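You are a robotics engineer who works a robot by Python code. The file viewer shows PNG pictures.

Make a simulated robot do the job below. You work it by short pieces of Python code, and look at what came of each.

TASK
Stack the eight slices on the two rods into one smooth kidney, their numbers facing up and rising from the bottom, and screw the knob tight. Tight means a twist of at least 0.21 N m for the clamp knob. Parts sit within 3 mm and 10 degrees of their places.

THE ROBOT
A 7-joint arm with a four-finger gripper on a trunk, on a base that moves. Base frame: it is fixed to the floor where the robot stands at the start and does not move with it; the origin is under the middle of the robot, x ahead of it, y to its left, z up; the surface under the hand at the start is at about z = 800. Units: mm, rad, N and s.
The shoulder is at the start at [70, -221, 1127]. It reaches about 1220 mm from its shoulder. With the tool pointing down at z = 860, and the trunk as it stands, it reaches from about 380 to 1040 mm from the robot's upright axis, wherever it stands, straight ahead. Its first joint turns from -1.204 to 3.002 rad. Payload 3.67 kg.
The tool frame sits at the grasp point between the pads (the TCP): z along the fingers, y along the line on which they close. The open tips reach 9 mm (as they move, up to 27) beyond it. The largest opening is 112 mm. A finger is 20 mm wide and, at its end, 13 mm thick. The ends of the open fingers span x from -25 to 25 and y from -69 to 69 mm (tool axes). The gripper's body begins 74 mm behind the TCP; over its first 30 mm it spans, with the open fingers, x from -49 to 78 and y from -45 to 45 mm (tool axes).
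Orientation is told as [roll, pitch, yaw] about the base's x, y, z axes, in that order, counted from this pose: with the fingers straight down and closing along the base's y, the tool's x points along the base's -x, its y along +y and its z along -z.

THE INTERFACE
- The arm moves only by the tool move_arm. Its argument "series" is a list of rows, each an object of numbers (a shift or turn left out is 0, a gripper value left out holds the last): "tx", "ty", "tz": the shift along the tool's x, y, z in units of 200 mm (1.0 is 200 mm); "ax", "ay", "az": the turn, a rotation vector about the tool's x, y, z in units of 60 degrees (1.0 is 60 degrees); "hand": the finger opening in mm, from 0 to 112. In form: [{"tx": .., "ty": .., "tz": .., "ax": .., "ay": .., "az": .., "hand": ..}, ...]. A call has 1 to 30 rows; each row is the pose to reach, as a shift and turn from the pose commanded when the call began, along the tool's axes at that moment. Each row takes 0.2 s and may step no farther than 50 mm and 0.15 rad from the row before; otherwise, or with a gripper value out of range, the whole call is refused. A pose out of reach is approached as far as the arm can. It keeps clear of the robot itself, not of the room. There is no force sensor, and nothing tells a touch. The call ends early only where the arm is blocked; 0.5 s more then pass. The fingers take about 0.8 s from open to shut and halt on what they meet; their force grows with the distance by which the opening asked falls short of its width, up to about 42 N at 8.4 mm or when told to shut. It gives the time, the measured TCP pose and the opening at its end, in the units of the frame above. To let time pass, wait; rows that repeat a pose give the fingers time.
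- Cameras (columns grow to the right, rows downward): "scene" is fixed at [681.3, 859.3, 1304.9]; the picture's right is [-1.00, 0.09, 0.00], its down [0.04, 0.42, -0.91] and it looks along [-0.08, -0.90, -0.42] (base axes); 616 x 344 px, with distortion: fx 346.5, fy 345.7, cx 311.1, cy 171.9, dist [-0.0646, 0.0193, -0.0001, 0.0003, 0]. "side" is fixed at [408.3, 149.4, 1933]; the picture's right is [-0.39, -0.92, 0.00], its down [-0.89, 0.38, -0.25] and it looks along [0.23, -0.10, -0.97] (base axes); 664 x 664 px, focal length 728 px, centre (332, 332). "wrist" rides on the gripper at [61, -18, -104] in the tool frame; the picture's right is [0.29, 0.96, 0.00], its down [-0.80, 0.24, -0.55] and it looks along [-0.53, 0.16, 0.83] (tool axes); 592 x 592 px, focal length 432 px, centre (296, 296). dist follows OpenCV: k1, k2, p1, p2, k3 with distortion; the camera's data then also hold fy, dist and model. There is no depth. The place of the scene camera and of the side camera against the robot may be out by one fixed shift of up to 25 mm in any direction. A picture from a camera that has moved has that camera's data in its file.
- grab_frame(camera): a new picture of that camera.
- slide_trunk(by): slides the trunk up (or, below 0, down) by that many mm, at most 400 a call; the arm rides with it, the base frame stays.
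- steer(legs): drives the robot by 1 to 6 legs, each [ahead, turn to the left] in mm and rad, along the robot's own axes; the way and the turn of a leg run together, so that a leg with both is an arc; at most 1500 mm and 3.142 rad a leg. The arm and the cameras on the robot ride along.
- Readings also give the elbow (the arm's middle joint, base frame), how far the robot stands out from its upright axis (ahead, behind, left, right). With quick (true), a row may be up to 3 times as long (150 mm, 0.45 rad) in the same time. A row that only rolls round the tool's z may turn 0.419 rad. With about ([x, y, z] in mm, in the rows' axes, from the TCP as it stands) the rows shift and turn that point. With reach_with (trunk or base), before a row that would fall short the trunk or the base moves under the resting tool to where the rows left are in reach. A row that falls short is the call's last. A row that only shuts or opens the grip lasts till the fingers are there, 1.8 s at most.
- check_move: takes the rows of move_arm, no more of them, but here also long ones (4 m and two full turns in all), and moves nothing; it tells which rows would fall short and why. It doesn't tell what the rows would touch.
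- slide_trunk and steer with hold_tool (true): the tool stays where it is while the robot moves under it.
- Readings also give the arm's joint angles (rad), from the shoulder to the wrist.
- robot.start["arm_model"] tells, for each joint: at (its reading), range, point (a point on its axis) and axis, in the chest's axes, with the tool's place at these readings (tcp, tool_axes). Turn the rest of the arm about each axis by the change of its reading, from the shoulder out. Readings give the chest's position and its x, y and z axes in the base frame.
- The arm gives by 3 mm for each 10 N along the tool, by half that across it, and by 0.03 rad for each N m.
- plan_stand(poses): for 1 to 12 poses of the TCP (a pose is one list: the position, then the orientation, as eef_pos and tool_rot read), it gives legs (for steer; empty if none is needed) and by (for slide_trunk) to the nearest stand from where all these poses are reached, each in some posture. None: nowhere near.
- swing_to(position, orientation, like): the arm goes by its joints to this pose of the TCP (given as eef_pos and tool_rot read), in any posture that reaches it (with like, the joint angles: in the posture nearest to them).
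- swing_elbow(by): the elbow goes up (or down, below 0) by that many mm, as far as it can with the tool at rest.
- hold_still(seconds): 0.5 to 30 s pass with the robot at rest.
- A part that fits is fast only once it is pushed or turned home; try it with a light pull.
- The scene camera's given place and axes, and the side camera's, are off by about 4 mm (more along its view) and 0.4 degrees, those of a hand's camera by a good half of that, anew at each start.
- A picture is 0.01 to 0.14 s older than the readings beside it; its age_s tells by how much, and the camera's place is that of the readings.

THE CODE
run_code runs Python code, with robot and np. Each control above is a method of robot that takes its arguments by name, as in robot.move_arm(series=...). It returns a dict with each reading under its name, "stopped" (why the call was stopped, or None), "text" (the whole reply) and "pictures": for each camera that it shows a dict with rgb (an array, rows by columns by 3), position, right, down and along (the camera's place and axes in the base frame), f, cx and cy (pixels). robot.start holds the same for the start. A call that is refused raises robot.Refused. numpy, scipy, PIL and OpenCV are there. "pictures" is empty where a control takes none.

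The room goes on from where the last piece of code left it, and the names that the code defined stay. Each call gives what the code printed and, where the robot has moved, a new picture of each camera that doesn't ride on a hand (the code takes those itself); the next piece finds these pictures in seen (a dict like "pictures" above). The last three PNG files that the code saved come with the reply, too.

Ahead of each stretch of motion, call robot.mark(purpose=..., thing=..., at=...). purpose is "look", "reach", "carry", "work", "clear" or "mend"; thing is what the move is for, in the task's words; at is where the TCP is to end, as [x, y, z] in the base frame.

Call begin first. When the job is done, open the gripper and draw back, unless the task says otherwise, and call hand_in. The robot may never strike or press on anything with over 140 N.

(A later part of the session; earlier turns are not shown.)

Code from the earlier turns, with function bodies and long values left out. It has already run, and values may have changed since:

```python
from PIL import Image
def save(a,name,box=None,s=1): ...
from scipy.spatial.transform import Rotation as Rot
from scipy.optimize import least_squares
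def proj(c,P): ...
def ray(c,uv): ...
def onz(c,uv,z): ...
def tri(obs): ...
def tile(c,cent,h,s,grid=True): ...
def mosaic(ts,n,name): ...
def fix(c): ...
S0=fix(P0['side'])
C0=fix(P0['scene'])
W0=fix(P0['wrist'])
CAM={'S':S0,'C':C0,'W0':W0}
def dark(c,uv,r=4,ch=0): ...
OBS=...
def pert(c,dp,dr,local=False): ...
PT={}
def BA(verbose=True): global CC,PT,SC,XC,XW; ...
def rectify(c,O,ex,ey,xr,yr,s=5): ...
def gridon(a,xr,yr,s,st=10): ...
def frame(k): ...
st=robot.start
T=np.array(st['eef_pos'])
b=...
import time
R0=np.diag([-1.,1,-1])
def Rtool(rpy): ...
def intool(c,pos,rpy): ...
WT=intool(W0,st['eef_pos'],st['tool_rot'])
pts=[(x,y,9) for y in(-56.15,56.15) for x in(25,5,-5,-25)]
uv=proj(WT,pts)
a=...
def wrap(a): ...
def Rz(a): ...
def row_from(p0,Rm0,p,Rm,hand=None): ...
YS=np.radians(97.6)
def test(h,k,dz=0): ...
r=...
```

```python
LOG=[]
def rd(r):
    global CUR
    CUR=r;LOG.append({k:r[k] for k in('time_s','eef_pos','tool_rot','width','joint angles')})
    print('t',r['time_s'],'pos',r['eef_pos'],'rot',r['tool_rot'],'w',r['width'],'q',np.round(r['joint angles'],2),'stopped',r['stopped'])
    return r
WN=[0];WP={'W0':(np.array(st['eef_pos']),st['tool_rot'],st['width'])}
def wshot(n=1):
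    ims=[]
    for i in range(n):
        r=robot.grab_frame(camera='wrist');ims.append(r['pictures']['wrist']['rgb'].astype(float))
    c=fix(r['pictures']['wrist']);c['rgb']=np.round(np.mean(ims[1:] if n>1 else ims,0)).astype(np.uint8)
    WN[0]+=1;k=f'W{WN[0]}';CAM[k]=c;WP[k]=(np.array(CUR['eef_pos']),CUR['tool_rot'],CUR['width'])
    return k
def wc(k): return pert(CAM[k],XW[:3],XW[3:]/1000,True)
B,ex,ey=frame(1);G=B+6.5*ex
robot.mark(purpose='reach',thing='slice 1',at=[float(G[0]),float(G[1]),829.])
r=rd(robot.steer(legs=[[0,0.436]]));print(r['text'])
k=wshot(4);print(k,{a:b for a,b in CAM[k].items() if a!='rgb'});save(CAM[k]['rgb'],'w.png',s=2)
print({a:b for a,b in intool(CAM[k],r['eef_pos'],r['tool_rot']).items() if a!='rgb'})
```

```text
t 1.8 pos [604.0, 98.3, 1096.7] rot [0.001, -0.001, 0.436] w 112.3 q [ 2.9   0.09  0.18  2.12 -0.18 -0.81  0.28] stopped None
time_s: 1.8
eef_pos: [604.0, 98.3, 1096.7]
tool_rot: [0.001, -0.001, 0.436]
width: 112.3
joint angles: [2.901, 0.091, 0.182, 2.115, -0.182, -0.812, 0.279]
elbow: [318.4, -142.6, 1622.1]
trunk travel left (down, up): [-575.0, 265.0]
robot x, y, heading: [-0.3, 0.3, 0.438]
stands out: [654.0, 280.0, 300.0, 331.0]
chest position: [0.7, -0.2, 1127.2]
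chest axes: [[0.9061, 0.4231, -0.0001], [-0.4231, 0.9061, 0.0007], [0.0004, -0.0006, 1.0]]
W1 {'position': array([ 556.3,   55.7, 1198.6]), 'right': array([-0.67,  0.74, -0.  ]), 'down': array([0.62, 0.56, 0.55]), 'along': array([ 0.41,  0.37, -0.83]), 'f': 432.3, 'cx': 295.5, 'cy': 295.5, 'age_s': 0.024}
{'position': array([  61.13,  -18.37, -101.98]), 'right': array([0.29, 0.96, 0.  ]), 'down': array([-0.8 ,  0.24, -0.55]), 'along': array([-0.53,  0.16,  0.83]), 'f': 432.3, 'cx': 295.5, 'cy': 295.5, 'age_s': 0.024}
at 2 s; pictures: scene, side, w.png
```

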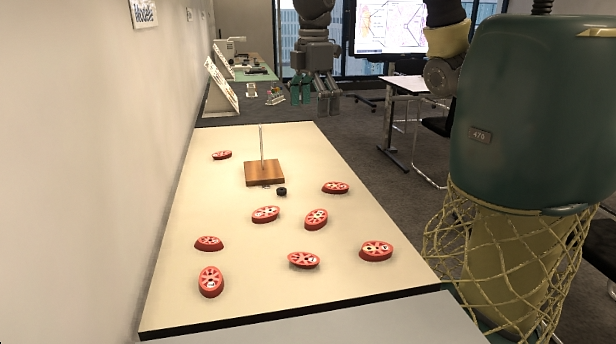

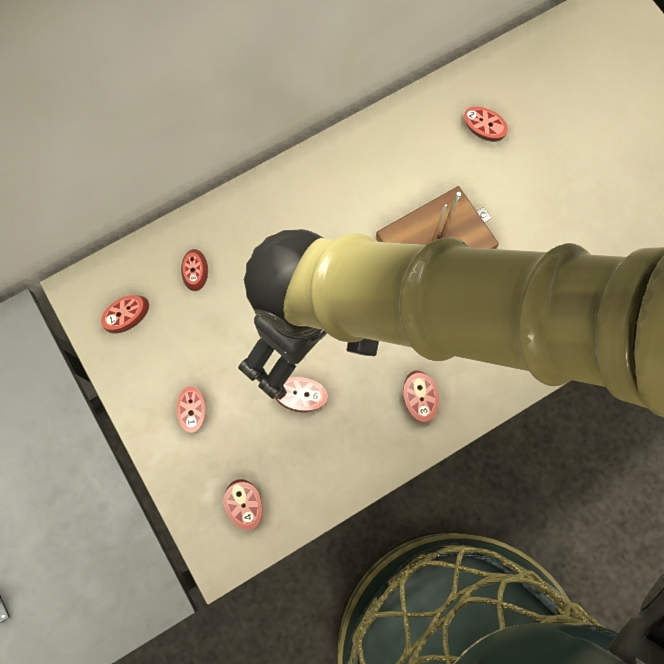

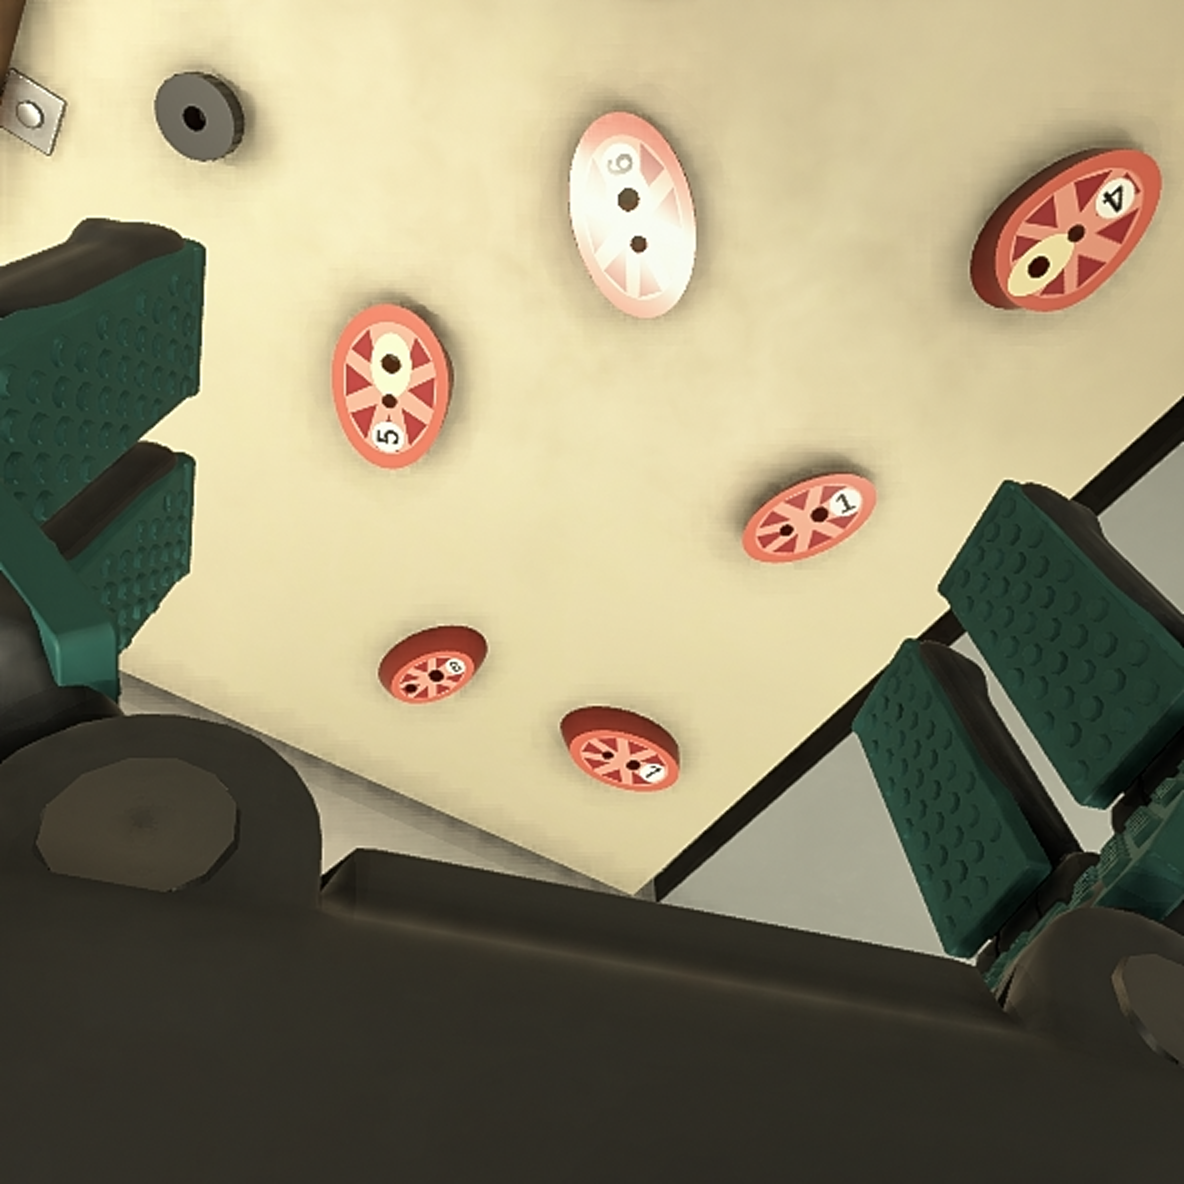

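```python
for i in range(4):
    r=robot.grab_frame(camera='wrist');w=r['pictures']['wrist'];print(r.keys(),w['position'],np.round(w['right'],4).tolist(),np.round(w['along'],4).tolist(),w['age_s'])
    time.sleep(0.3)
print(np.abs(w['rgb'].astype(float)-CAM['W1']['rgb']).mean())
r=robot.check_move(series=[{'tx':0}]);print(r['text'])
print({k:(v if k!='rgb' else None) for k,v in seen['side'].items()})
import os;print(os.listdir('.'))
```

```text
dict_keys(['stopped', 'text', 'taken', 'pictures']) [ 556.3   55.7 1198.6] [-0.6673, 0.7447, -0.0002] [0.413, 0.3698, -0.8323] 0.024
dict_keys(['stopped', 'text', 'taken', 'pictures']) [ 556.3   55.7 1198.6] [-0.6673, 0.7447, -0.0002] [0.413, 0.3698, -0.8323] 0.024
dict_keys(['stopped', 'text', 'taken', 'pictures']) [ 556.3   55.7 1198.6] [-0.6673, 0.7447, -0.0002] [0.413, 0.3698, -0.8323] 0.024
dict_keys(['stopped', 'text', 'taken', 'pictures']) [ 556.3   55.7 1198.6] [-0.6673, 0.7447, -0.0002] [0.413, 0.3698, -0.8323] 0.024
6.941538455685415
every row is in reach
{'position': array([ 408.3,  149.4, 1933. ]), 'right': array([-0.39, -0.92,  0.  ]), 'down': array([-0.89,  0.38, -0.25]), 'along': array([ 0.23, -0.1 , -0.97]), 'f': 728.2, 'cx': 332.0, 'cy': 332.0, 'age_s': 0.056, 'rgb': None}
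['now.json', '.link', '.new', 'a.png', '.mark', 'c.png', 's.png', 'w.png', '.shown', 'printed.txt', 'pics', 'b.png']
at 2 s; pictures: scene, side
```

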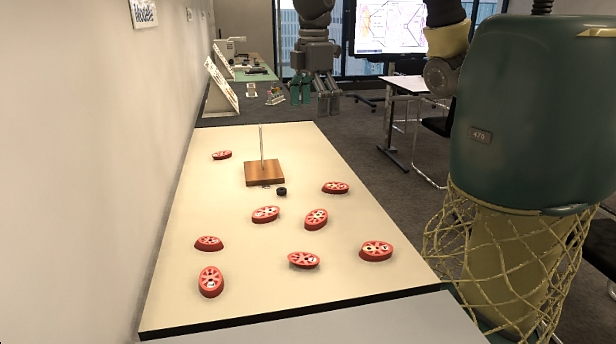

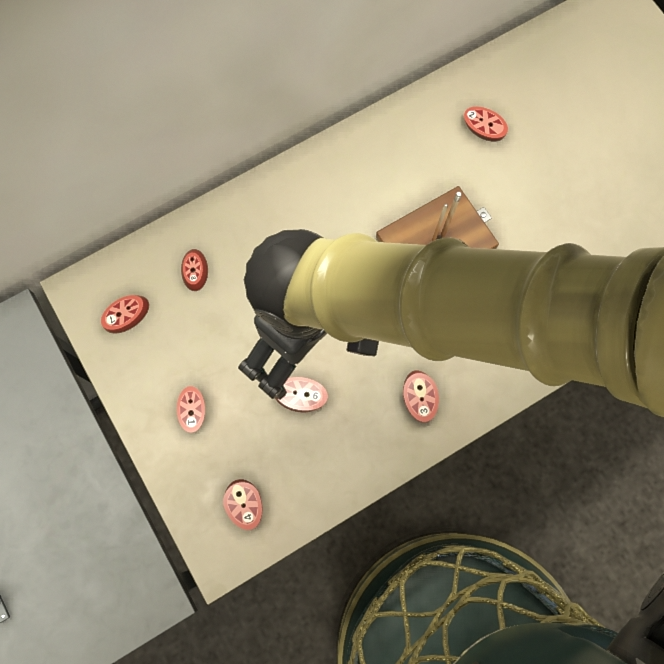

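```python
from scipy.ndimage import map_coordinates, gaussian_filter1d
def samp(c,P,ch=0):
    uv=proj(c,P.reshape(-1,3));im=c['rgb'][:,:,ch].astype(float) if ch is not None else c['rgb'].astype(float).mean(2)
    return map_coordinates(im,[uv[:,1],uv[:,0]],order=1,mode='nearest').reshape(P.shape[:-1])
EX=np.array([1.,0,0]);EY=np.array([0,1.,0]);EZ=np.array([0,0,1.])
def hole(c,P,r,ex=EX,ey=EY,pre=True):
    P=np.array(P,float)
    if pre:
        uv=proj(c,P)[0];px=c['f']/((P-c['position'])@c['along'])
        uv=dark(c,uv,int(r*px*1.5)+1);n=np.cross(ex,ey);dd=ray(c,uv);P=c['position']+dd*((P-c['position'])@n)/(dd@n)
    th=np.linspace(0,2*np.pi,72,endpoint=False);D=np.cos(th)[:,None]*ex+np.sin(th)[:,None]*ey
    px=c['f']/((P-c['position'])@c['along']);w=max(1.2,2.5/px)
    for it in range(3):
        rr=np.linspace(r-w,r+w,41);g=samp(c,P+D[:,None,:]*rr[None,:,None])
        E=[]
        for i in range(72):
            lo=g[i,:10].min();hi=g[i,-14:].max();m=(lo+hi)/2
            j=np.where((g[i,:-1]<m)&(g[i,1:]>=m))[0]
            if len(j) and hi-lo>35: j=j[0];E.append((th[i],rr[j]+(m-g[i,j])/(g[i,j+1]-g[i,j])*(rr[1]-rr[0])))
        E=np.array(E);X=np.c_[E[:,1]*np.cos(E[:,0]),E[:,1]*np.sin(E[:,0])]
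        s=least_squares(lambda q:np.hypot(*(X-q[:2]).T)-q[2],[0,0,r],loss='soft_l1',f_scale=0.1)
        P=P+s.x[0]*ex+s.x[1]*ey;r=s.x[2]
    return proj(c,P)[0],P,r,np.std(s.fun),len(E)
def camR(c): return np.array([c['right'],c['down'],c['along']]).T
for k in('W0','W1'): print(Rot.from_matrix(camR(intool(CAM[k],*WP[k][:2]))).as_rotvec()*1000)
MR=Rot.from_matrix(np.array([camR(intool(CAM[k],*WP[k][:2])) for k in('W0','W1')])).mean().as_matrix()
MP=np.array([61.,-18,-104])
def mount(xw):
    R=MR@Rot.from_rotvec(xw[3:6]/1000).as_matrix()
    return dict(position=MP+xw[:3],right=R[:,0],down=R[:,1],along=R[:,2],f=432.3,cx=295.5,cy=295.5)
def place(m,p,R):
    c=dict(m);c['position']=p+R@m['position']
    for k in('right','down','along'): c[k]=R@m[k]
    return c
def toolpose(k):
    p,rpy,_=WP[k];R1=Rtool(rpy);R2=camR(CAM[k])@MR.T
    return p,Rot.from_matrix(np.array([R1,R2])).mean().as_matrix()
FP=np.array([(x,y,9) for y in(-56.15,56.15) for x in(25,5,-5,-25)],float)
FU=np.array([(102.8,122.5),(99,196.5),(97.3,229),(94.5,286),(502,239),(468.3,293.3),(452.5,318.5),(425,362.5)])
EXTRA=[]
def BA(verbose=True,show=None):
    global PT,XC,XW,SC,CC,DC,ZT,TP
    names=sorted({o[1] for o in OBS});wk=sorted({o[0] for o in OBS if o[0][0]=='W'},key=lambda s:int(s[1:]))
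    tp={k:toolpose(k) for k in wk};x0=[]
    for n in names:
        ob=[(CAM[o[0]],o[2]) for o in OBS if o[1]==n]
        x0+=list(PT[n] if n in PT else (tri(ob)[0] if len(ob)>1 else onz(*ob[0],818)))
    n0=21+6*len(wk);x0=np.r_[np.zeros(n0),818,x0]
    idx={n:i for i,n in enumerate(names)};grp={}
    for o in OBS: grp.setdefault(o[0],[]).append(o)
    grp={k:(np.array([idx[o[1]] for o in v]),np.array([o[2] for o in v]),np.array([o[3] for o in v])[:,None]) for k,v in grp.items()}
    def cams(x):
        d={'S':pert(CAM['S'],x[0:3]+x[3:6],x[6:9]/1000),'C':pert(CAM['C'],x[0:3]+x[9:12],x[12:15]/1000)};m=mount(x[15:21]);T={}
        for i,k in enumerate(wk):
            T[k]=(tp[k][0]+x[21+6*i:24+6*i],Rot.from_rotvec(x[24+6*i:27+6*i]/1000).as_matrix()@tp[k][1])
            d[k]=place(m,*T[k])
        return d,m,T
    def f(x):
        d,m,_=cams(x);A=x[n0+1:].reshape(-1,3);P=dict(zip(names,A))
        r=[((proj(d[k],A[g[0]])-g[1])/g[2]).ravel() for k,g in grp.items()]
        r+=[x[0:3]/15,x[3:6]/3,x[6:9]/5,x[9:12]/3,x[12:15]/5,x[15:18]/1.6,x[18:21]/3,((proj(m,FP)-FU)/2).ravel()]
        for i in range(len(wk)): r+=[x[21+6*i:24+6*i]/0.4,x[24+6*i:27+6*i]/1.0]
        r.append([(P[n][2]-x[n0])/0.1 for n in names if n[0] in 'Bs' and len(n)==2])
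        r.append([(np.linalg.norm(P[f'B{k}']-P[f's{k}'])-18)/0.1 for k in range(1,9)])
        r.append((P['RT']-P['R0'])[:2]/0.05);r.append((P['rT']-P['r0'])[:2]/0.05)
        r.append([(np.linalg.norm((P['RT']-P['rT'])[:2])-18)/0.1])
        r.append([(P[n][2]-P['R0'][2])/0.3 for n in ['r0','c1','c2','c3','c4']])
        for e in EXTRA: r.append(e(P,d,m))
        return np.concatenate(r)
    s=least_squares(f,x0,loss='soft_l1',f_scale=2)
    x=s.x;PT.update(dict(zip(names,x[n0+1:].reshape(-1,3))));XC=x[:15];XW=x[15:21];DC,m,TP=cams(x);ZT=x[n0]
    for k in DC: DC[k]['rgb']=CAM[k]['rgb']
    SC=DC['S'];CC=DC['C']
    sd=np.sqrt(np.diag(np.linalg.inv(s.jac.T@s.jac)))
    if verbose:
        print('cost',round(s.cost,1),len(s.fun)-len(x),'wrist',XW,'+-',sd[15:21],'ztop',round(x[n0],2),round(sd[n0],2))
        for i,k in enumerate(wk): print(k,x[21+6*i:27+6*i])
        for i,n in enumerate(names):
            if show is None or n in show: print(n,PT[n],sd[n0+1+3*i:n0+4+3*i],[(o[0],np.round(proj(DC[o[0]],PT[n])[0]-o[2],1).tolist()) for o in OBS if o[1]==n])
def wc(k):
    c=place(mount(XW),*toolpose(k));c['rgb']=CAM[k]['rgb'];return c
XW=np.zeros(6)
def addholes(k,names,c=None):
    c=c or wc(k)
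    for n in names:
        uv,P,r,sdv,N=hole(c,PT[n],{'B':4.5,'s':3.5,'K':4}[n[0]]) if n!='K' else (dark(c,proj(c,PT[n])[0],8),PT[n],0,0,0)
        print(k,n,uv,P-PT[n],round(r,2),round(sdv,2),N)
        OBS[:]=[o for o in OBS if not(o[0]==k and o[1]==n)];OBS.append((k,n,uv,0.2 if n!='K' else .4))
addholes('W0',['B3','s3','B6'])
addholes('W1',[a+str(i) for i in(1,4,5,6,7,8) for a in'Bs']+['K'])
OBS.append(('W1','b2',np.array([14.7,56.5]),1.0))
BA()
```

```text
[-502.45 -375.51 1239.15]
[-503.14 -374.26 1237.05]
W0 B3 [449.34  73.8 ] [-0.87 -1.62  0.  ] 4.42 0.09 72
W0 s3 [465.37  51.76] [-0.81 -1.62  0.  ] 3.51 0.08 72
W0 B6 [577.35 196.99] [-1.35 -2.28  0.  ] 4.31 0.13 72
W1 B1 [409.39 256.88] [ 0.82 -0.35  0.  ] 4.29 0.12 72
W1 s1 [392.79 264.74] [ 0.56 -0.16  0.  ] 3.29 0.14 72
W1 B4 [518.83 133.11] [ 0.93 -0.46  0.  ] 4.39 0.11 72
W1 s4 [537.6 116.3] [ 1.23 -0.53  0.  ] 3.42 0.07 72
W1 B5 [195.04 181.47] [ 1.03 -0.01  0.  ] 4.34 0.13 72
W1 s5 [194.21 200.11] [ 0.86 -0.05  0.  ] 3.38 0.12 72
W1 B6 [313.71  99.34] [ 1.03 -0.23  0.  ] 4.38 0.14 72
W1 s6 [318.89 121.65] [ 0.99 -0.45  0.  ] 3.38 0.14 72
W1 B7 [316.2  382.11] [ 0.38 -0.27  0.  ] 4.23 0.16 72
W1 s7 [303.39 377.19] [0.6  0.52 0.  ] 3.24 0.15 72
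W1 B8 [217.67 337.47] [0.82 0.03 0.  ] 4.25 0.14 72
W1 s8 [204.9  343.79] [ 0.74 -0.11  0.  ] 3.42 0.29 72
W1 K [96.62 58.85] [0. 0. 0.] 0 0 0
cost 16.1 124 wrist [ 0.18  0.79 -0.18 -0.09  0.34  4.18] +- [0.32 0.32 0.43 1.61 1.64 1.62] ztop 817.58 1.08
W0 [ 0.18  0.07  0.05  0.46 -0.31 -0.28]
W1 [-0.18 -0.07 -0.04 -0.45  0.2   0.09]
B1 [634.88 281.4  817.58] [0.79 0.98 1.09] [('S', [-0.0, -0.0]), ('C', [-0.2, -0.1]), ('W1', [-0.0, -0.0])]
B2 [ 891.37 -350.21  817.58] [1.54 1.21 1.09] [('S', [-0.1, -0.0]), ('C', [0.3, -1.6])]
B3 [533.54 -52.44 817.58] [0.58 0.5  1.09] [('S', [0.0, -0.0]), ('C', [-0.2, -0.1]), ('W0', [0.0, 0.0])]
B4 [495.1  258.63 817.59] [0.74 0.91 1.09] [('S', [-0.0, -0.0]), ('C', [0.3, 0.1]), ('W1', [-0.0, -0.0])]
B5 [713.39  76.27 817.58] [0.76 0.67 1.09] [('S', [0.0, -0.0]), ('C', [0.0, -0.0]), ('W1', [0.0, -0.0])]
B6 [591.8  109.8  817.59] [0.61 0.64 1.09] [('S', [0.1, 0.0]), ('C', [-0.0, 0.2]), ('W0', [-0.0, 0.1]), ('W1', [0.0, -0.0])]
B7 [824.48 330.73 817.58] [1.13 1.2  1.08] [('S', [0.1, -0.0]), ('C', [0.1, 0.0]), ('W1', [-0.0, 0.0])]
B8 [847.47 198.61 817.57] [1.1  0.97 1.09] [('S', [0.0, -0.1]), ('C', [0.0, 0.0]), ('W1', [-0.0, 0.0])]
K [682.57 -36.38 818.83] [0.74 0.61 1.25] [('W0', [0.0, 0.1]), ('S', [-0.0, 0.1]), ('C', [-0.3, 0.1]), ('W1', [-0.1, -0.1])]
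R0 [ 743.38 -190.58  822.16] [1.05 0.61 1.37] [('W0', [0.0, -0.1]), ('S', [-0.8, 0.1])]
RT [ 743.38 -190.58  972.81] [1.05 0.61 1.18] [('W0', [-0.2, -0.3]), ('S', [-0.0, -0.1]), ('C', [-0.1, -1.1])]
b1 [ 752.71 -270.92  807.02] [2.84 1.55 5.03] [('W0', [-0.1, 0.0]), ('S', [-0.2, 0.3])]
b2 [729.46 -89.61 805.28] [1.12 0.77 1.86] [('W0', [0.1, -0.2]), ('S', [-0.1, -0.0]), ('W1', [-0.3, 0.2])]
c1 [ 810.36 -250.68  822.1 ] [1.39 1.02 1.39] [('W0', [0.1, 0.6]), ('S', [0.4, 0.2]), ('C', [0.3, -0.3])]
c2 [789.7  -94.4  822.16] [1.29 0.95 1.39] [('W0', [0.1, 0.2]), ('S', [0.3, -0.5]), ('C', [0.4, 0.3])]
c3 [ 671.3  -110.24  822.14] [1.   0.85 1.39] [('W0', [-0.1, 0.2]), ('C', [0.6, -0.1])]
c4 [ 693.25 -266.47  822.17] [1.12 0.98 1.4 ] [('W0', [-0.0, 0.0]), ('C', [0.0, 0.1])]
r0 [ 741.19 -172.71  822.21] [1.05 0.61 1.39] [('W0', [-0.1, 0.1]), ('S', [-0.5, 0.2]), ('C', [-0.3, 0.7])]
rT [ 741.19 -172.71  954.66] [1.05 0.6  1.2 ] [('W0', [-0.1, -0.1]), ('S', [0.2, -0.1])]
s1 [651.98 275.75 817.59] [0.78 0.98 1.09] [('S', [-0.1, 0.1]), ('C', [0.0, -0.0]), ('W1', [-0.0, -0.0])]
s2 [ 906.06 -339.8   817.58] [1.52 1.15 1.09] [('S', [0.1, -0.0]), ('C', [-1.9, -1.4]), ('W0', [0.1, -0.1])]
s3 [516.15 -47.81 817.58] [0.58 0.5  1.08] [('S', [-0.0, -0.0]), ('C', [-0.1, -0.0]), ('W0', [0.0, -0.0])]
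s4 [477.1  258.53 817.58] [0.75 0.92 1.08] [('S', [-0.1, -0.1]), ('C', [-0.0, -0.1]), ('W1', [0.0, -0.0])]
s5 [728.68  85.75 817.58] [0.77 0.69 1.08] [('S', [0.0, 0.0]), ('C', [0.0, -0.2]), ('W1', [-0.0, 0.0])]
s6 [601.58 124.91 817.58] [0.62 0.65 1.08] [('S', [0.1, -0.1]), ('C', [-0.1, -0.2]), ('W0', [-0.1, -0.0]), ('W1', [0.1, 0.0])]
s7 [828.61 313.2  817.6 ] [1.13 1.2  1.09] [('S', [-0.3, 0.1]), ('C', [-0.1, 0.1]), ('W1', [-0.1, -0.1])]
s8 [864.65 193.2  817.59] [1.1  0.99 1.08] [('S', [0.2, 0.0]), ('C', [0.0, 0.1]), ('W1', [0.1, 0.0])]
at 2 s; pictures: none, as the robot has not moved
```

```python
from scipy.interpolate import BSpline
CMD=np.array([603.7,98.1,1096.8,0.436]);TILT=np.zeros(2);HAND=[112.]
def Rc(yaw,tilt): return Rot.from_rotvec([tilt[0],tilt[1],0]).as_matrix()@Rtool([0,0,yaw])
def path(ctrl,v=42,w=0.135,ramp=2.0,nmin=1):
    C=np.array([CMD]+[np.array(c,float) for c in ctrl]);n=len(C);k=min(3,n-1)
    kn=np.r_[np.zeros(k),np.linspace(0,1,n-k+1),np.ones(k)]
    Q=BSpline(kn,C,k)(np.linspace(0,1,600));D=np.diff(Q,axis=0)
    ds=np.maximum(np.linalg.norm(D[:,:3],axis=1)/v,np.abs(D[:,3])/w)+1e-9;S=np.r_[0,np.cumsum(ds)]
    N=max(nmin,int(np.ceil(S[-1]+min(ramp,S[-1]))));t=np.linspace(0,N,N*50+1);rp=min(ramp,N/2)
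    vel=np.minimum(1,np.minimum(t,N-t)/rp);s=np.r_[0,np.cumsum((vel[1:]+vel[:-1])/2)];s=s/s[-1]*S[-1]
    return np.array([np.interp(s[50::50],S,Q[:,j]) for j in range(4)]).T
def run(Q,hands=None,tilt=None,dry=False):
    global CMD,TILT
    Q=np.atleast_2d(Q);N=len(Q);t1=TILT if tilt is None else np.array(tilt);t0=TILT.copy()
    if hands is None: hands=[None]*N
    for a in range(0,N,30):
        Rm=Rc(CMD[3],TILT);b=min(N,a+30)
        rows=[row_from(CMD[:3],Rm,Q[i,:3],Rc(Q[i,3],t0+(t1-t0)*(i+1)/N),hands[i]) for i in range(a,b)]
        if dry: print(N,robot.check_move(series=rows)['text']);return
        r=robot.move_arm(series=rows);CMD=Q[b-1].copy();TILT=t0+(t1-t0)*b/N
        if r['stopped']: rd(r);print(r['text']);raise RuntimeError('stopped')
    for h in hands:
        if h is not None: HAND[0]=h
    rd(r);print('  err',np.array(r['eef_pos'])-CMD[:3],round(wrap(r['tool_rot'][2]-CMD[3]),4),'rows',N)
    if 'short' in r['text']: print(r['text'])
    return r
def go(ctrl,hand=None,tilt=None,dry=False,**kw):
    Q=path(ctrl,**kw);N=len(Q)
    hands=None if hand is None else list(HAND[0]+(hand-HAND[0])*np.minimum(1,np.arange(1,N+1)/max(1,N*0.7)))
    return run(Q,hands,tilt,dry)
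CX={1:6.3,2:9,3:13,4:14,5:11,6:8.7,7:6.2,8:3.5}
def gp(k):
    B,ex,ey=frame(k);return B+CX[k]*ex,np.arctan2(ex[1],ex[0])
G,a=gp(1);print(G,a)
ctrl=[(G[0]-8,G[1]-40,1030,a+0.15),(G[0],G[1],950,a),(G[0],G[1],872,a)]
go(ctrl,hand=62,dry=True)
go(ctrl,hand=62)
k=wshot(4);save(CAM[k]['rgb'],'w.png',s=2);print(intool(CAM[k],*WP[k][:2])['position'])
addholes(k,['B1','s1'])
```

```text
[640.86 279.42 817.58] -0.31898149348360594
10 every row is in reach
t 4.2 pos [641.1, 281.1, 871.2] rot [-0.002, 0.0, -0.313] w 61.5 q [ 2.43 -0.27  0.19  1.84  0.15 -0.56  0.94] stopped None
  err [ 0.24  1.68 -0.8 ] 0.006 rows 10
[  61.32  -17.95 -102.36]
Traceback (most recent call last):
  File "code13", line 40, in <module>
    addholes(k,['B1','s1'])
    ~~~~~~~~^^^^^^^^^^^^^^^
  File "code12", line 87, in addholes
    uv,P,r,sdv,N=hole(c,PT[n],{'B':4.5,'s':3.5,'K':4}[n[0]]) if n!='K' else (dark(c,proj(c,PT[n])[0],8),PT[n],0,0,0)
                 ~~~~^^^^^^^^^^^^^^^^^^^^^^^^^^^^^^^^^^^^^^^
  File "code12", line 21, in hole
    E=np.array(E);X=np.c_[E[:,1]*np.cos(E[:,0]),E[:,1]*np.sin(E[:,0])]
                          ~^^^^^
IndexError: too many indices for array: array is 1-dimensional, but 2 were indexed
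at 4 s; pictures: scene, side, w.png
```

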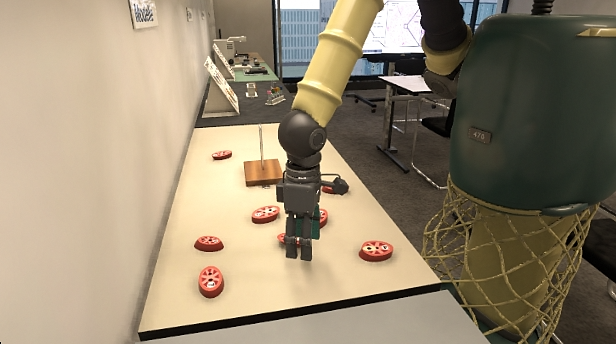

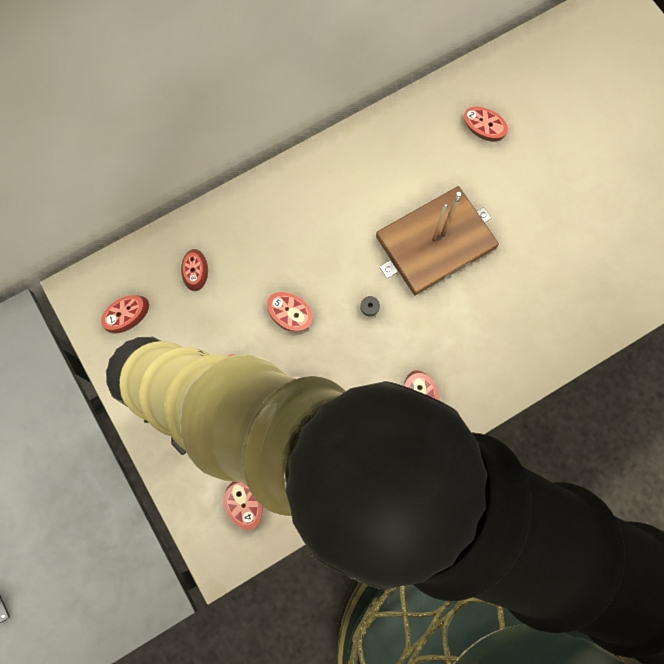

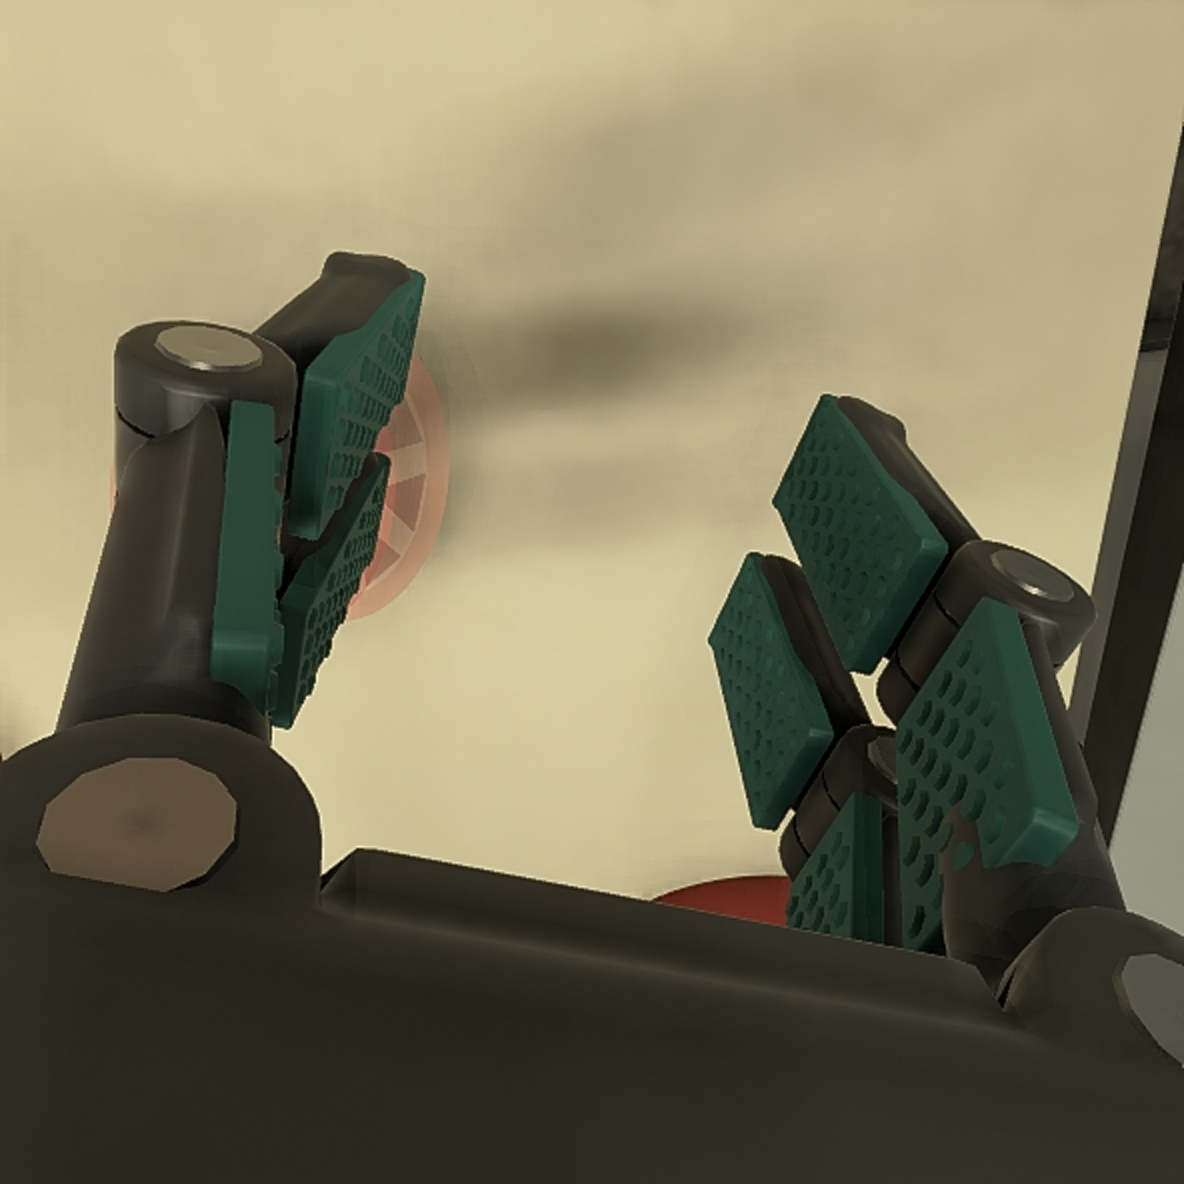

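```python
def ext(name,n=4):
    ims=[robot.grab_frame(camera=name)['pictures'][name]['rgb'].astype(float) for i in range(n)]
    c=dict(SC if name=='side' else CC);c['rgb']=np.round(np.mean(ims,0)).astype(np.uint8);return c
print(CUR['text'])
k=wshot(4);print(k,CAM[k]['position'],CAM['W2']['position'])
c1=ext('scene');s1=ext('side');w=wc(k)
O=np.array([660,240,ZT])
ts=[gridon(rectify(c,O,EX,EY,(-80,80),(-80,80),4.5),(-80,80),(-80,80),4.5) for c in(w,c1,s1,CC)]
mosaic(ts,2,'a.png')
mosaic([tile(c1,(295,240),40,12)],1,'b.png')
```

```text
time_s: 4.2
eef_pos: [641.1, 281.1, 871.2]
tool_rot: [-0.002, 0.0, -0.313]
width: 61.5
joint angles: [2.431, -0.274, 0.187, 1.843, 0.15, -0.555, 0.942]
elbow: [413.2, 110.1, 1482.2]
joints allow a turn about the tool's z of: [0.0, -4.887]
trunk travel left (down, up): [-575.0, 265.0]
robot x, y, heading: [-0.3, 0.3, 0.438]
stands out: [762.0, 280.0, 300.0, 304.0]
chest position: [0.2, 0.6, 1127.4]
chest axes: [[0.9065, 0.4221, 0.0], [-0.4221, 0.9065, -0.0001], [-0.0001, 0.0001, 1.0]]
W3 [577.3 283.1 973.6] [577.3 283.1 973.6]
at 4 s; pictures: a.png, b.png
```

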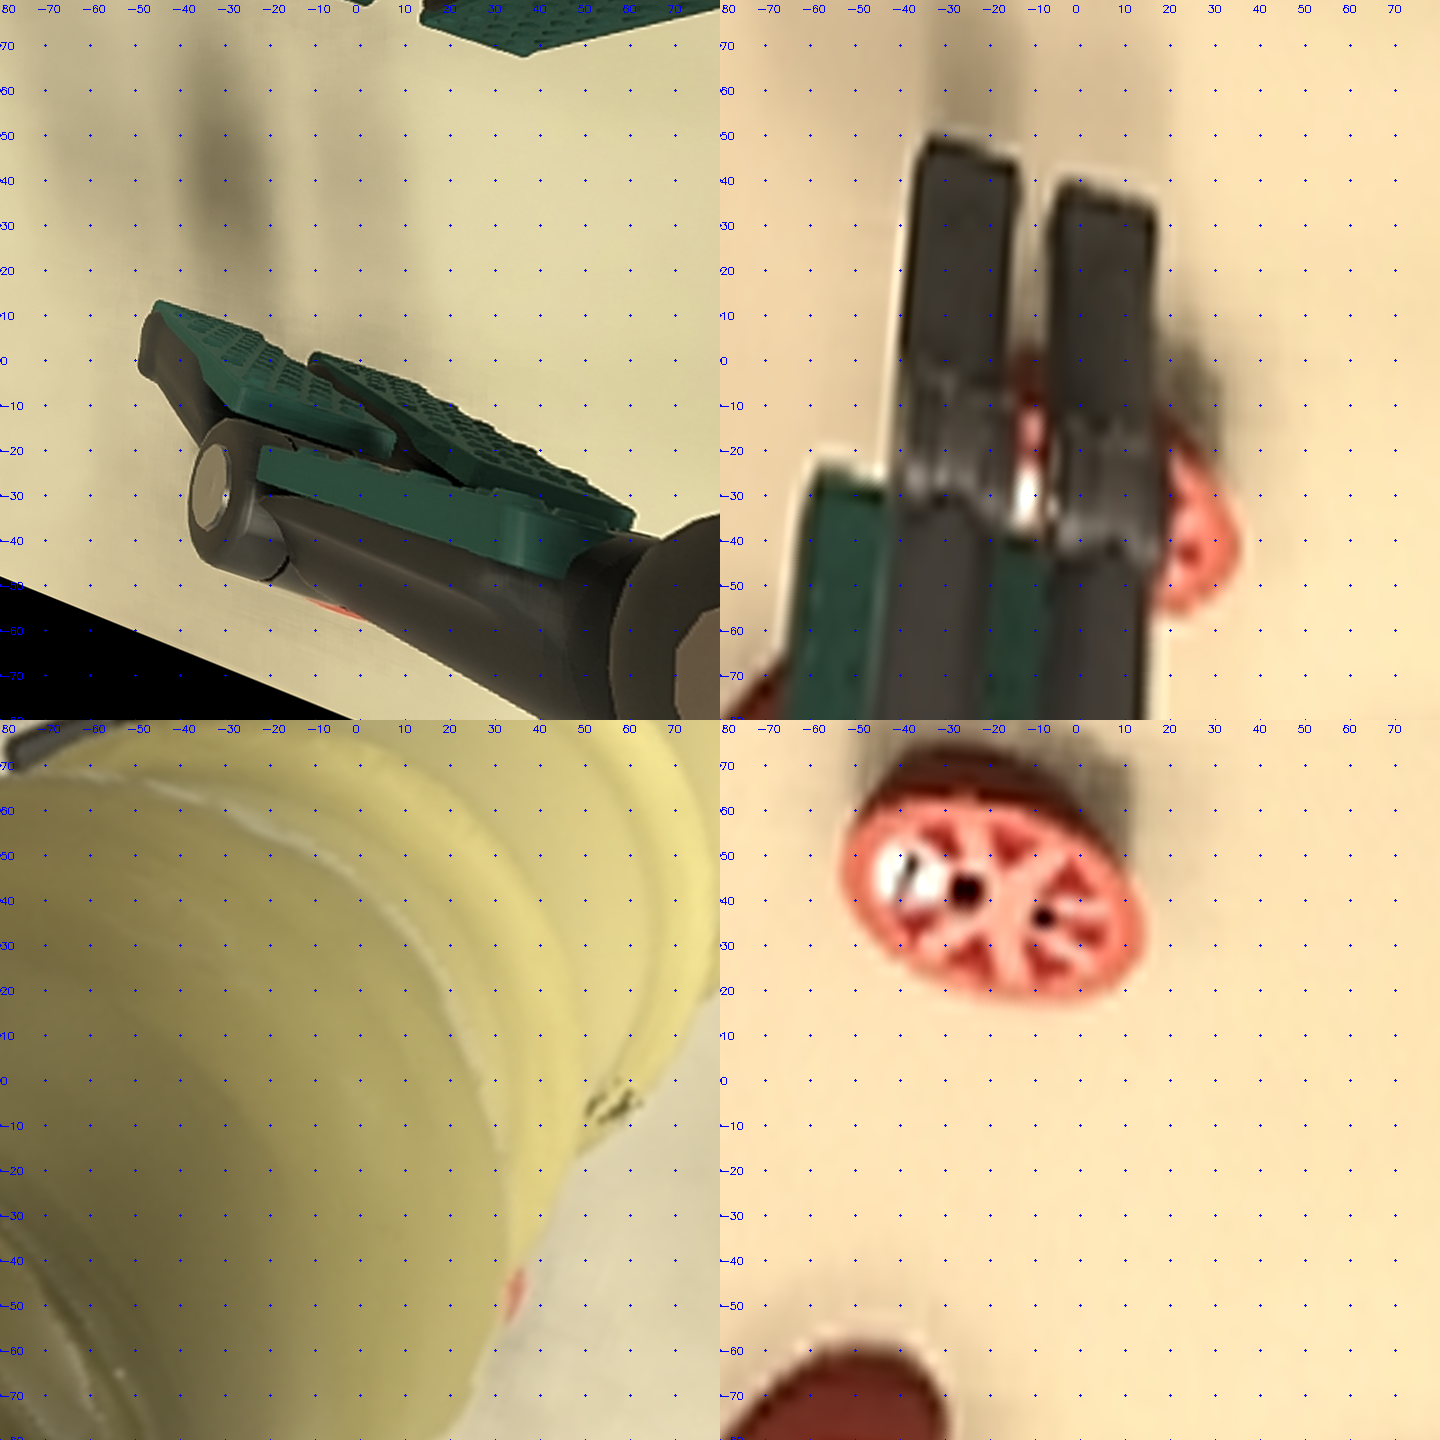

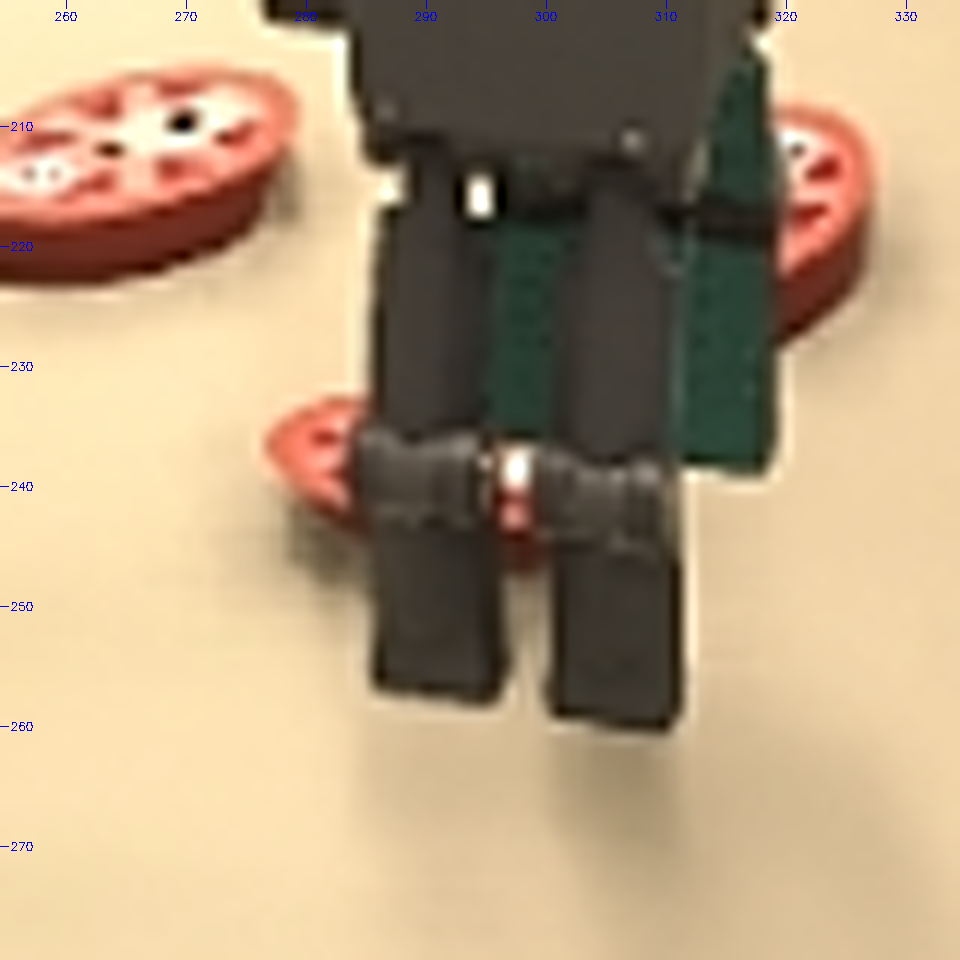

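```python
time.sleep(1.0)
c2=ext('scene');print(np.abs(c2['rgb'][225:250,270:290].astype(float)-c1['rgb'][225:250,270:290]).mean())
# keep the earlier sightings of slice 1 for calibration only
for n in('B1','s1'): PT[n+'n']=PT[n]+np.array([21.5,-75,0])
robot.mark(purpose='reach',thing='slice 1',at=[662.,204.,829.])
go([(662.2,203,873,a-0.006)])
k=wshot(3);save(CAM[k]['rgb'],'w.png',s=2);print(intool(CAM[k],*WP[k][:2])['position']);print(CUR['text'])
```

```text
0.43
t 5.7 pos [661.8, 202.7, 872.1] rot [-0.001, 0.0, -0.322] w 61.5 q [ 2.45 -0.18  0.12  1.93  0.12 -0.5   0.86] stopped None
  err [-0.4 -0.3 -0.9] 0.003 rows 4
[  60.9   -17.89 -104.08]
time_s: 5.7
eef_pos: [661.8, 202.7, 872.1]
tool_rot: [-0.001, 0.0, -0.322]
width: 61.5
joint angles: [2.447, -0.176, 0.122, 1.93, 0.115, -0.504, 0.864]
elbow: [435.3, 67.1, 1497.1]
joints allow a turn about the tool's z of: [0.524, -4.887]
trunk travel left (down, up): [-575.0, 265.0]
robot x, y, heading: [-0.3, 0.3, 0.438]
stands out: [745.0, 280.0, 300.0, 300.0]
chest position: [0.6, 0.5, 1127.4]
chest axes: [[0.9065, 0.4222, -0.0002], [-0.4222, 0.9065, 0.0001], [0.0002, 0.0, 1.0]]
at 6 s; pictures: scene, side, w.png
```

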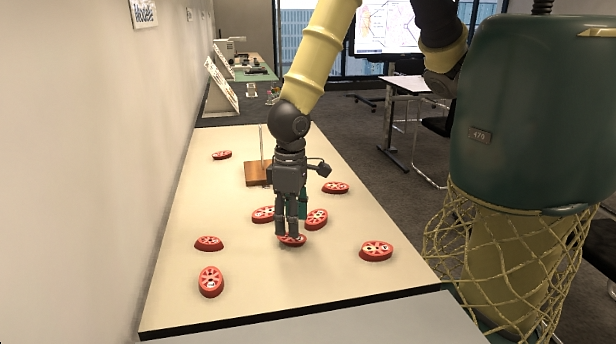

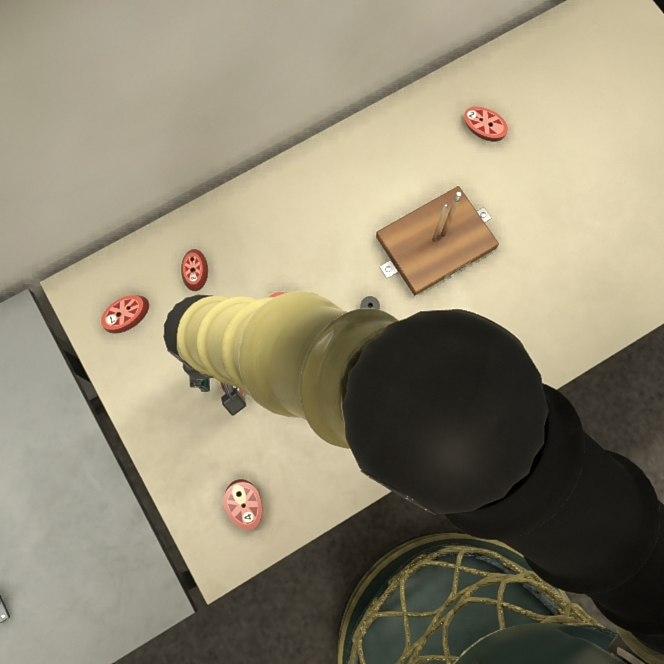

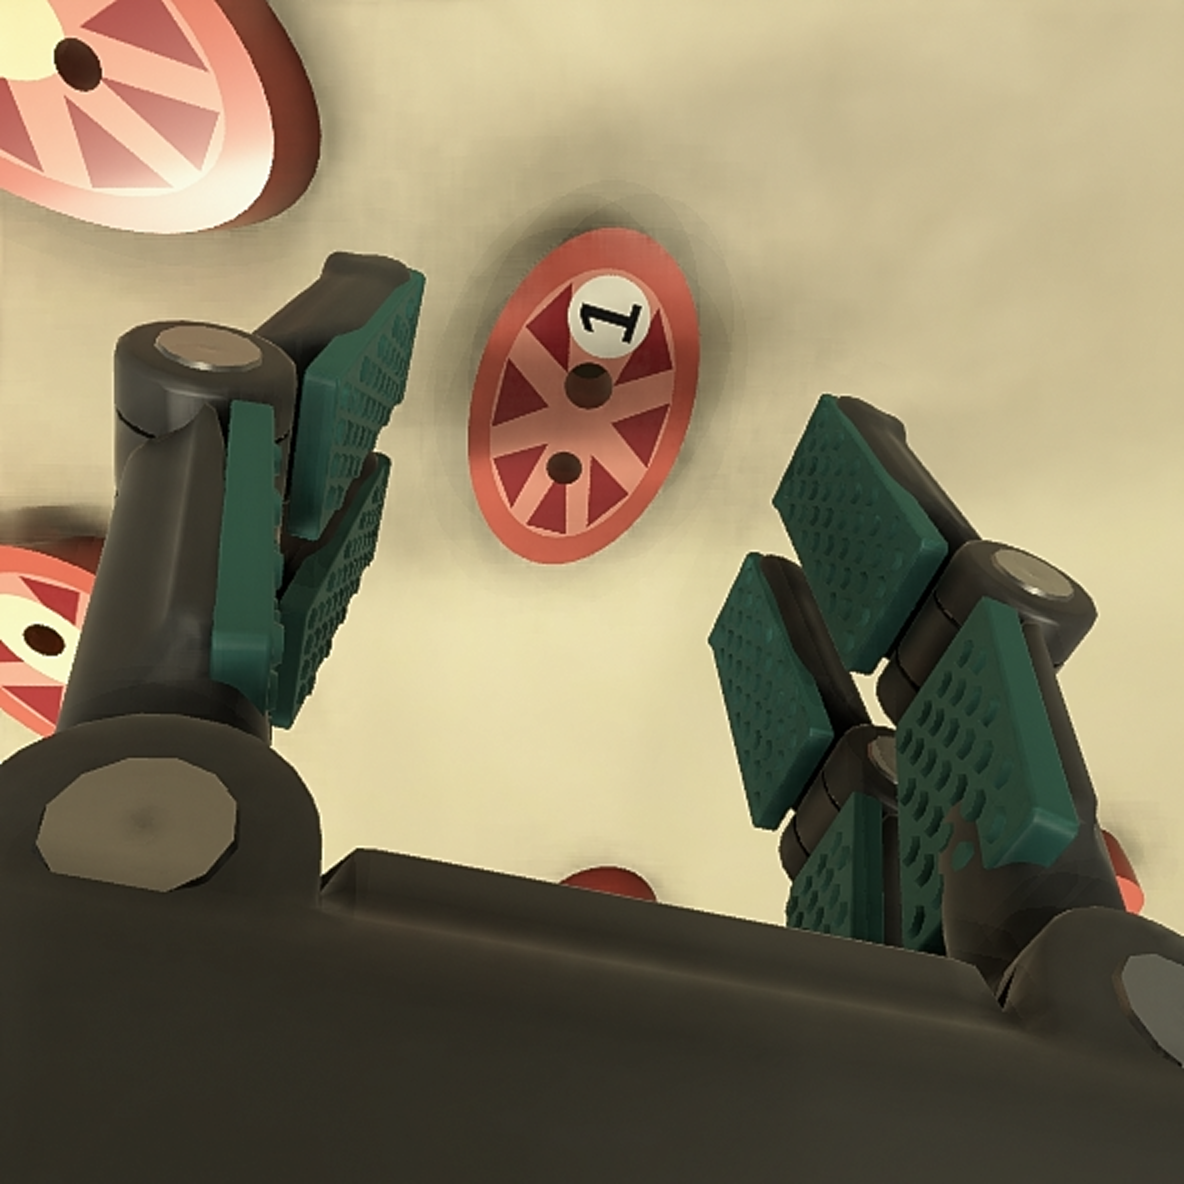

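```python
print(k)
addholes(k,['s6','B5'])
BA(show=['s6','B5','RT','rT','R0'])
w=DC[k]
def holes_at(c,uvB,uvs,z):
    o=[]
    for uv,r in((uvB,4.4),(uvs,3.4)):
        q=hole(c,onz(c,uv,z),r);o.append(q);print('hole',q[0],q[1],round(q[2],2),round(q[3],2),q[4])
    e=o[1][1]-o[0][1];print('spacing',np.linalg.norm(e),'angle',np.arctan2(e[1],e[0]))
    return o[0][1],o[1][1]
PT['B1n'],PT['s1n']=holes_at(w,(294,192.5),(281.7,233.5),ZT)
B,ex,ey=frame('1n')
a1=gridon(rectify(w,B,ex,ey,(-45,65),(-40,40),10),(-45,65),(-40,40),10,5)
Image.fromarray(a1).save('a.png')
m=mount(XW);m['rgb']=w['rgb']
fu=np.array([(425,275),(390,460),(826,394),(772,502),(750,552),(709,640)])/2-0.25
fxy=[(25,-1),(-5,-1),(25,1),(5,1),(-5,1),(-25,1)]
s=least_squares(lambda q:(proj(m,[(x,sg*q[0]/2,q[1]) for x,sg in fxy])-fu).ravel(),[61,24]);print(s.x,s.fun)
mosaic([tile(m,p,16,12) for p in fu],3,'b.png')
```

```text
W4
W4 s6 [38.45 32.06] [0.34 0.38 0.  ] 3.56 0.04 72
W4 B5 [ 21.63 319.72] [-0.59  0.72  0.  ] 4.44 0.07 72
cost 17.7 128 wrist [ 0.2   0.95 -0.23  0.32 -0.72  4.04] +- [0.3  0.3  0.42 1.46 1.34 1.49] ztop 816.81 0.69
W0 [ 0.19 -0.07 -0.05  0.37 -0.24 -0.43]
W1 [-0.12 -0.06 -0.27 -0.37  0.34 -0.03]
W4 [-0.06  0.13  0.34 -0.21 -0.09  0.2 ]
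B5 [713.65  76.01 816.79] [0.49 0.46 0.7 ] [('S', [0.0, -0.0]), ('C', [0.1, 0.0]), ('W1', [0.1, -0.1]), ('W4', [0.0, 0.1])]
R0 [ 743.57 -191.01  821.58] [0.87 0.54 1.11] [('W0', [0.2, -0.1]), ('S', [-0.9, 0.1])]
RT [ 743.57 -191.    972.45] [0.87 0.54 1.06] [('W0', [-0.3, -0.3]), ('S', [-0.0, -0.1]), ('C', [-0.1, -1.1])]
rT [ 741.38 -173.13  954.29] [0.87 0.54 1.06] [('W0', [-0.1, -0.1]), ('S', [0.2, -0.1])]
s6 [601.82 124.76 816.8 ] [0.41 0.41 0.7 ] [('S', [0.1, -0.1]), ('C', [-0.1, -0.2]), ('W0', [-0.1, 0.0]), ('W1', [-0.0, 0.1]), ('W4', [-0.0, -0.0])]
hole [293.86 192.68] [657.07 203.56 816.81] 4.58 0.05 72
hole [281.61 233.67] [674.13 198.   816.81] 3.58 0.04 72
spacing 17.937411000743275 angle -0.31536357875679055
[62.59 24.25] [-0.59 -0.59 -0.05 -1.   -1.2  -0.28  0.19  0.77 -0.25  0.37 -0.37  0.7 ]
at 6 s; pictures: a.png, b.png
```

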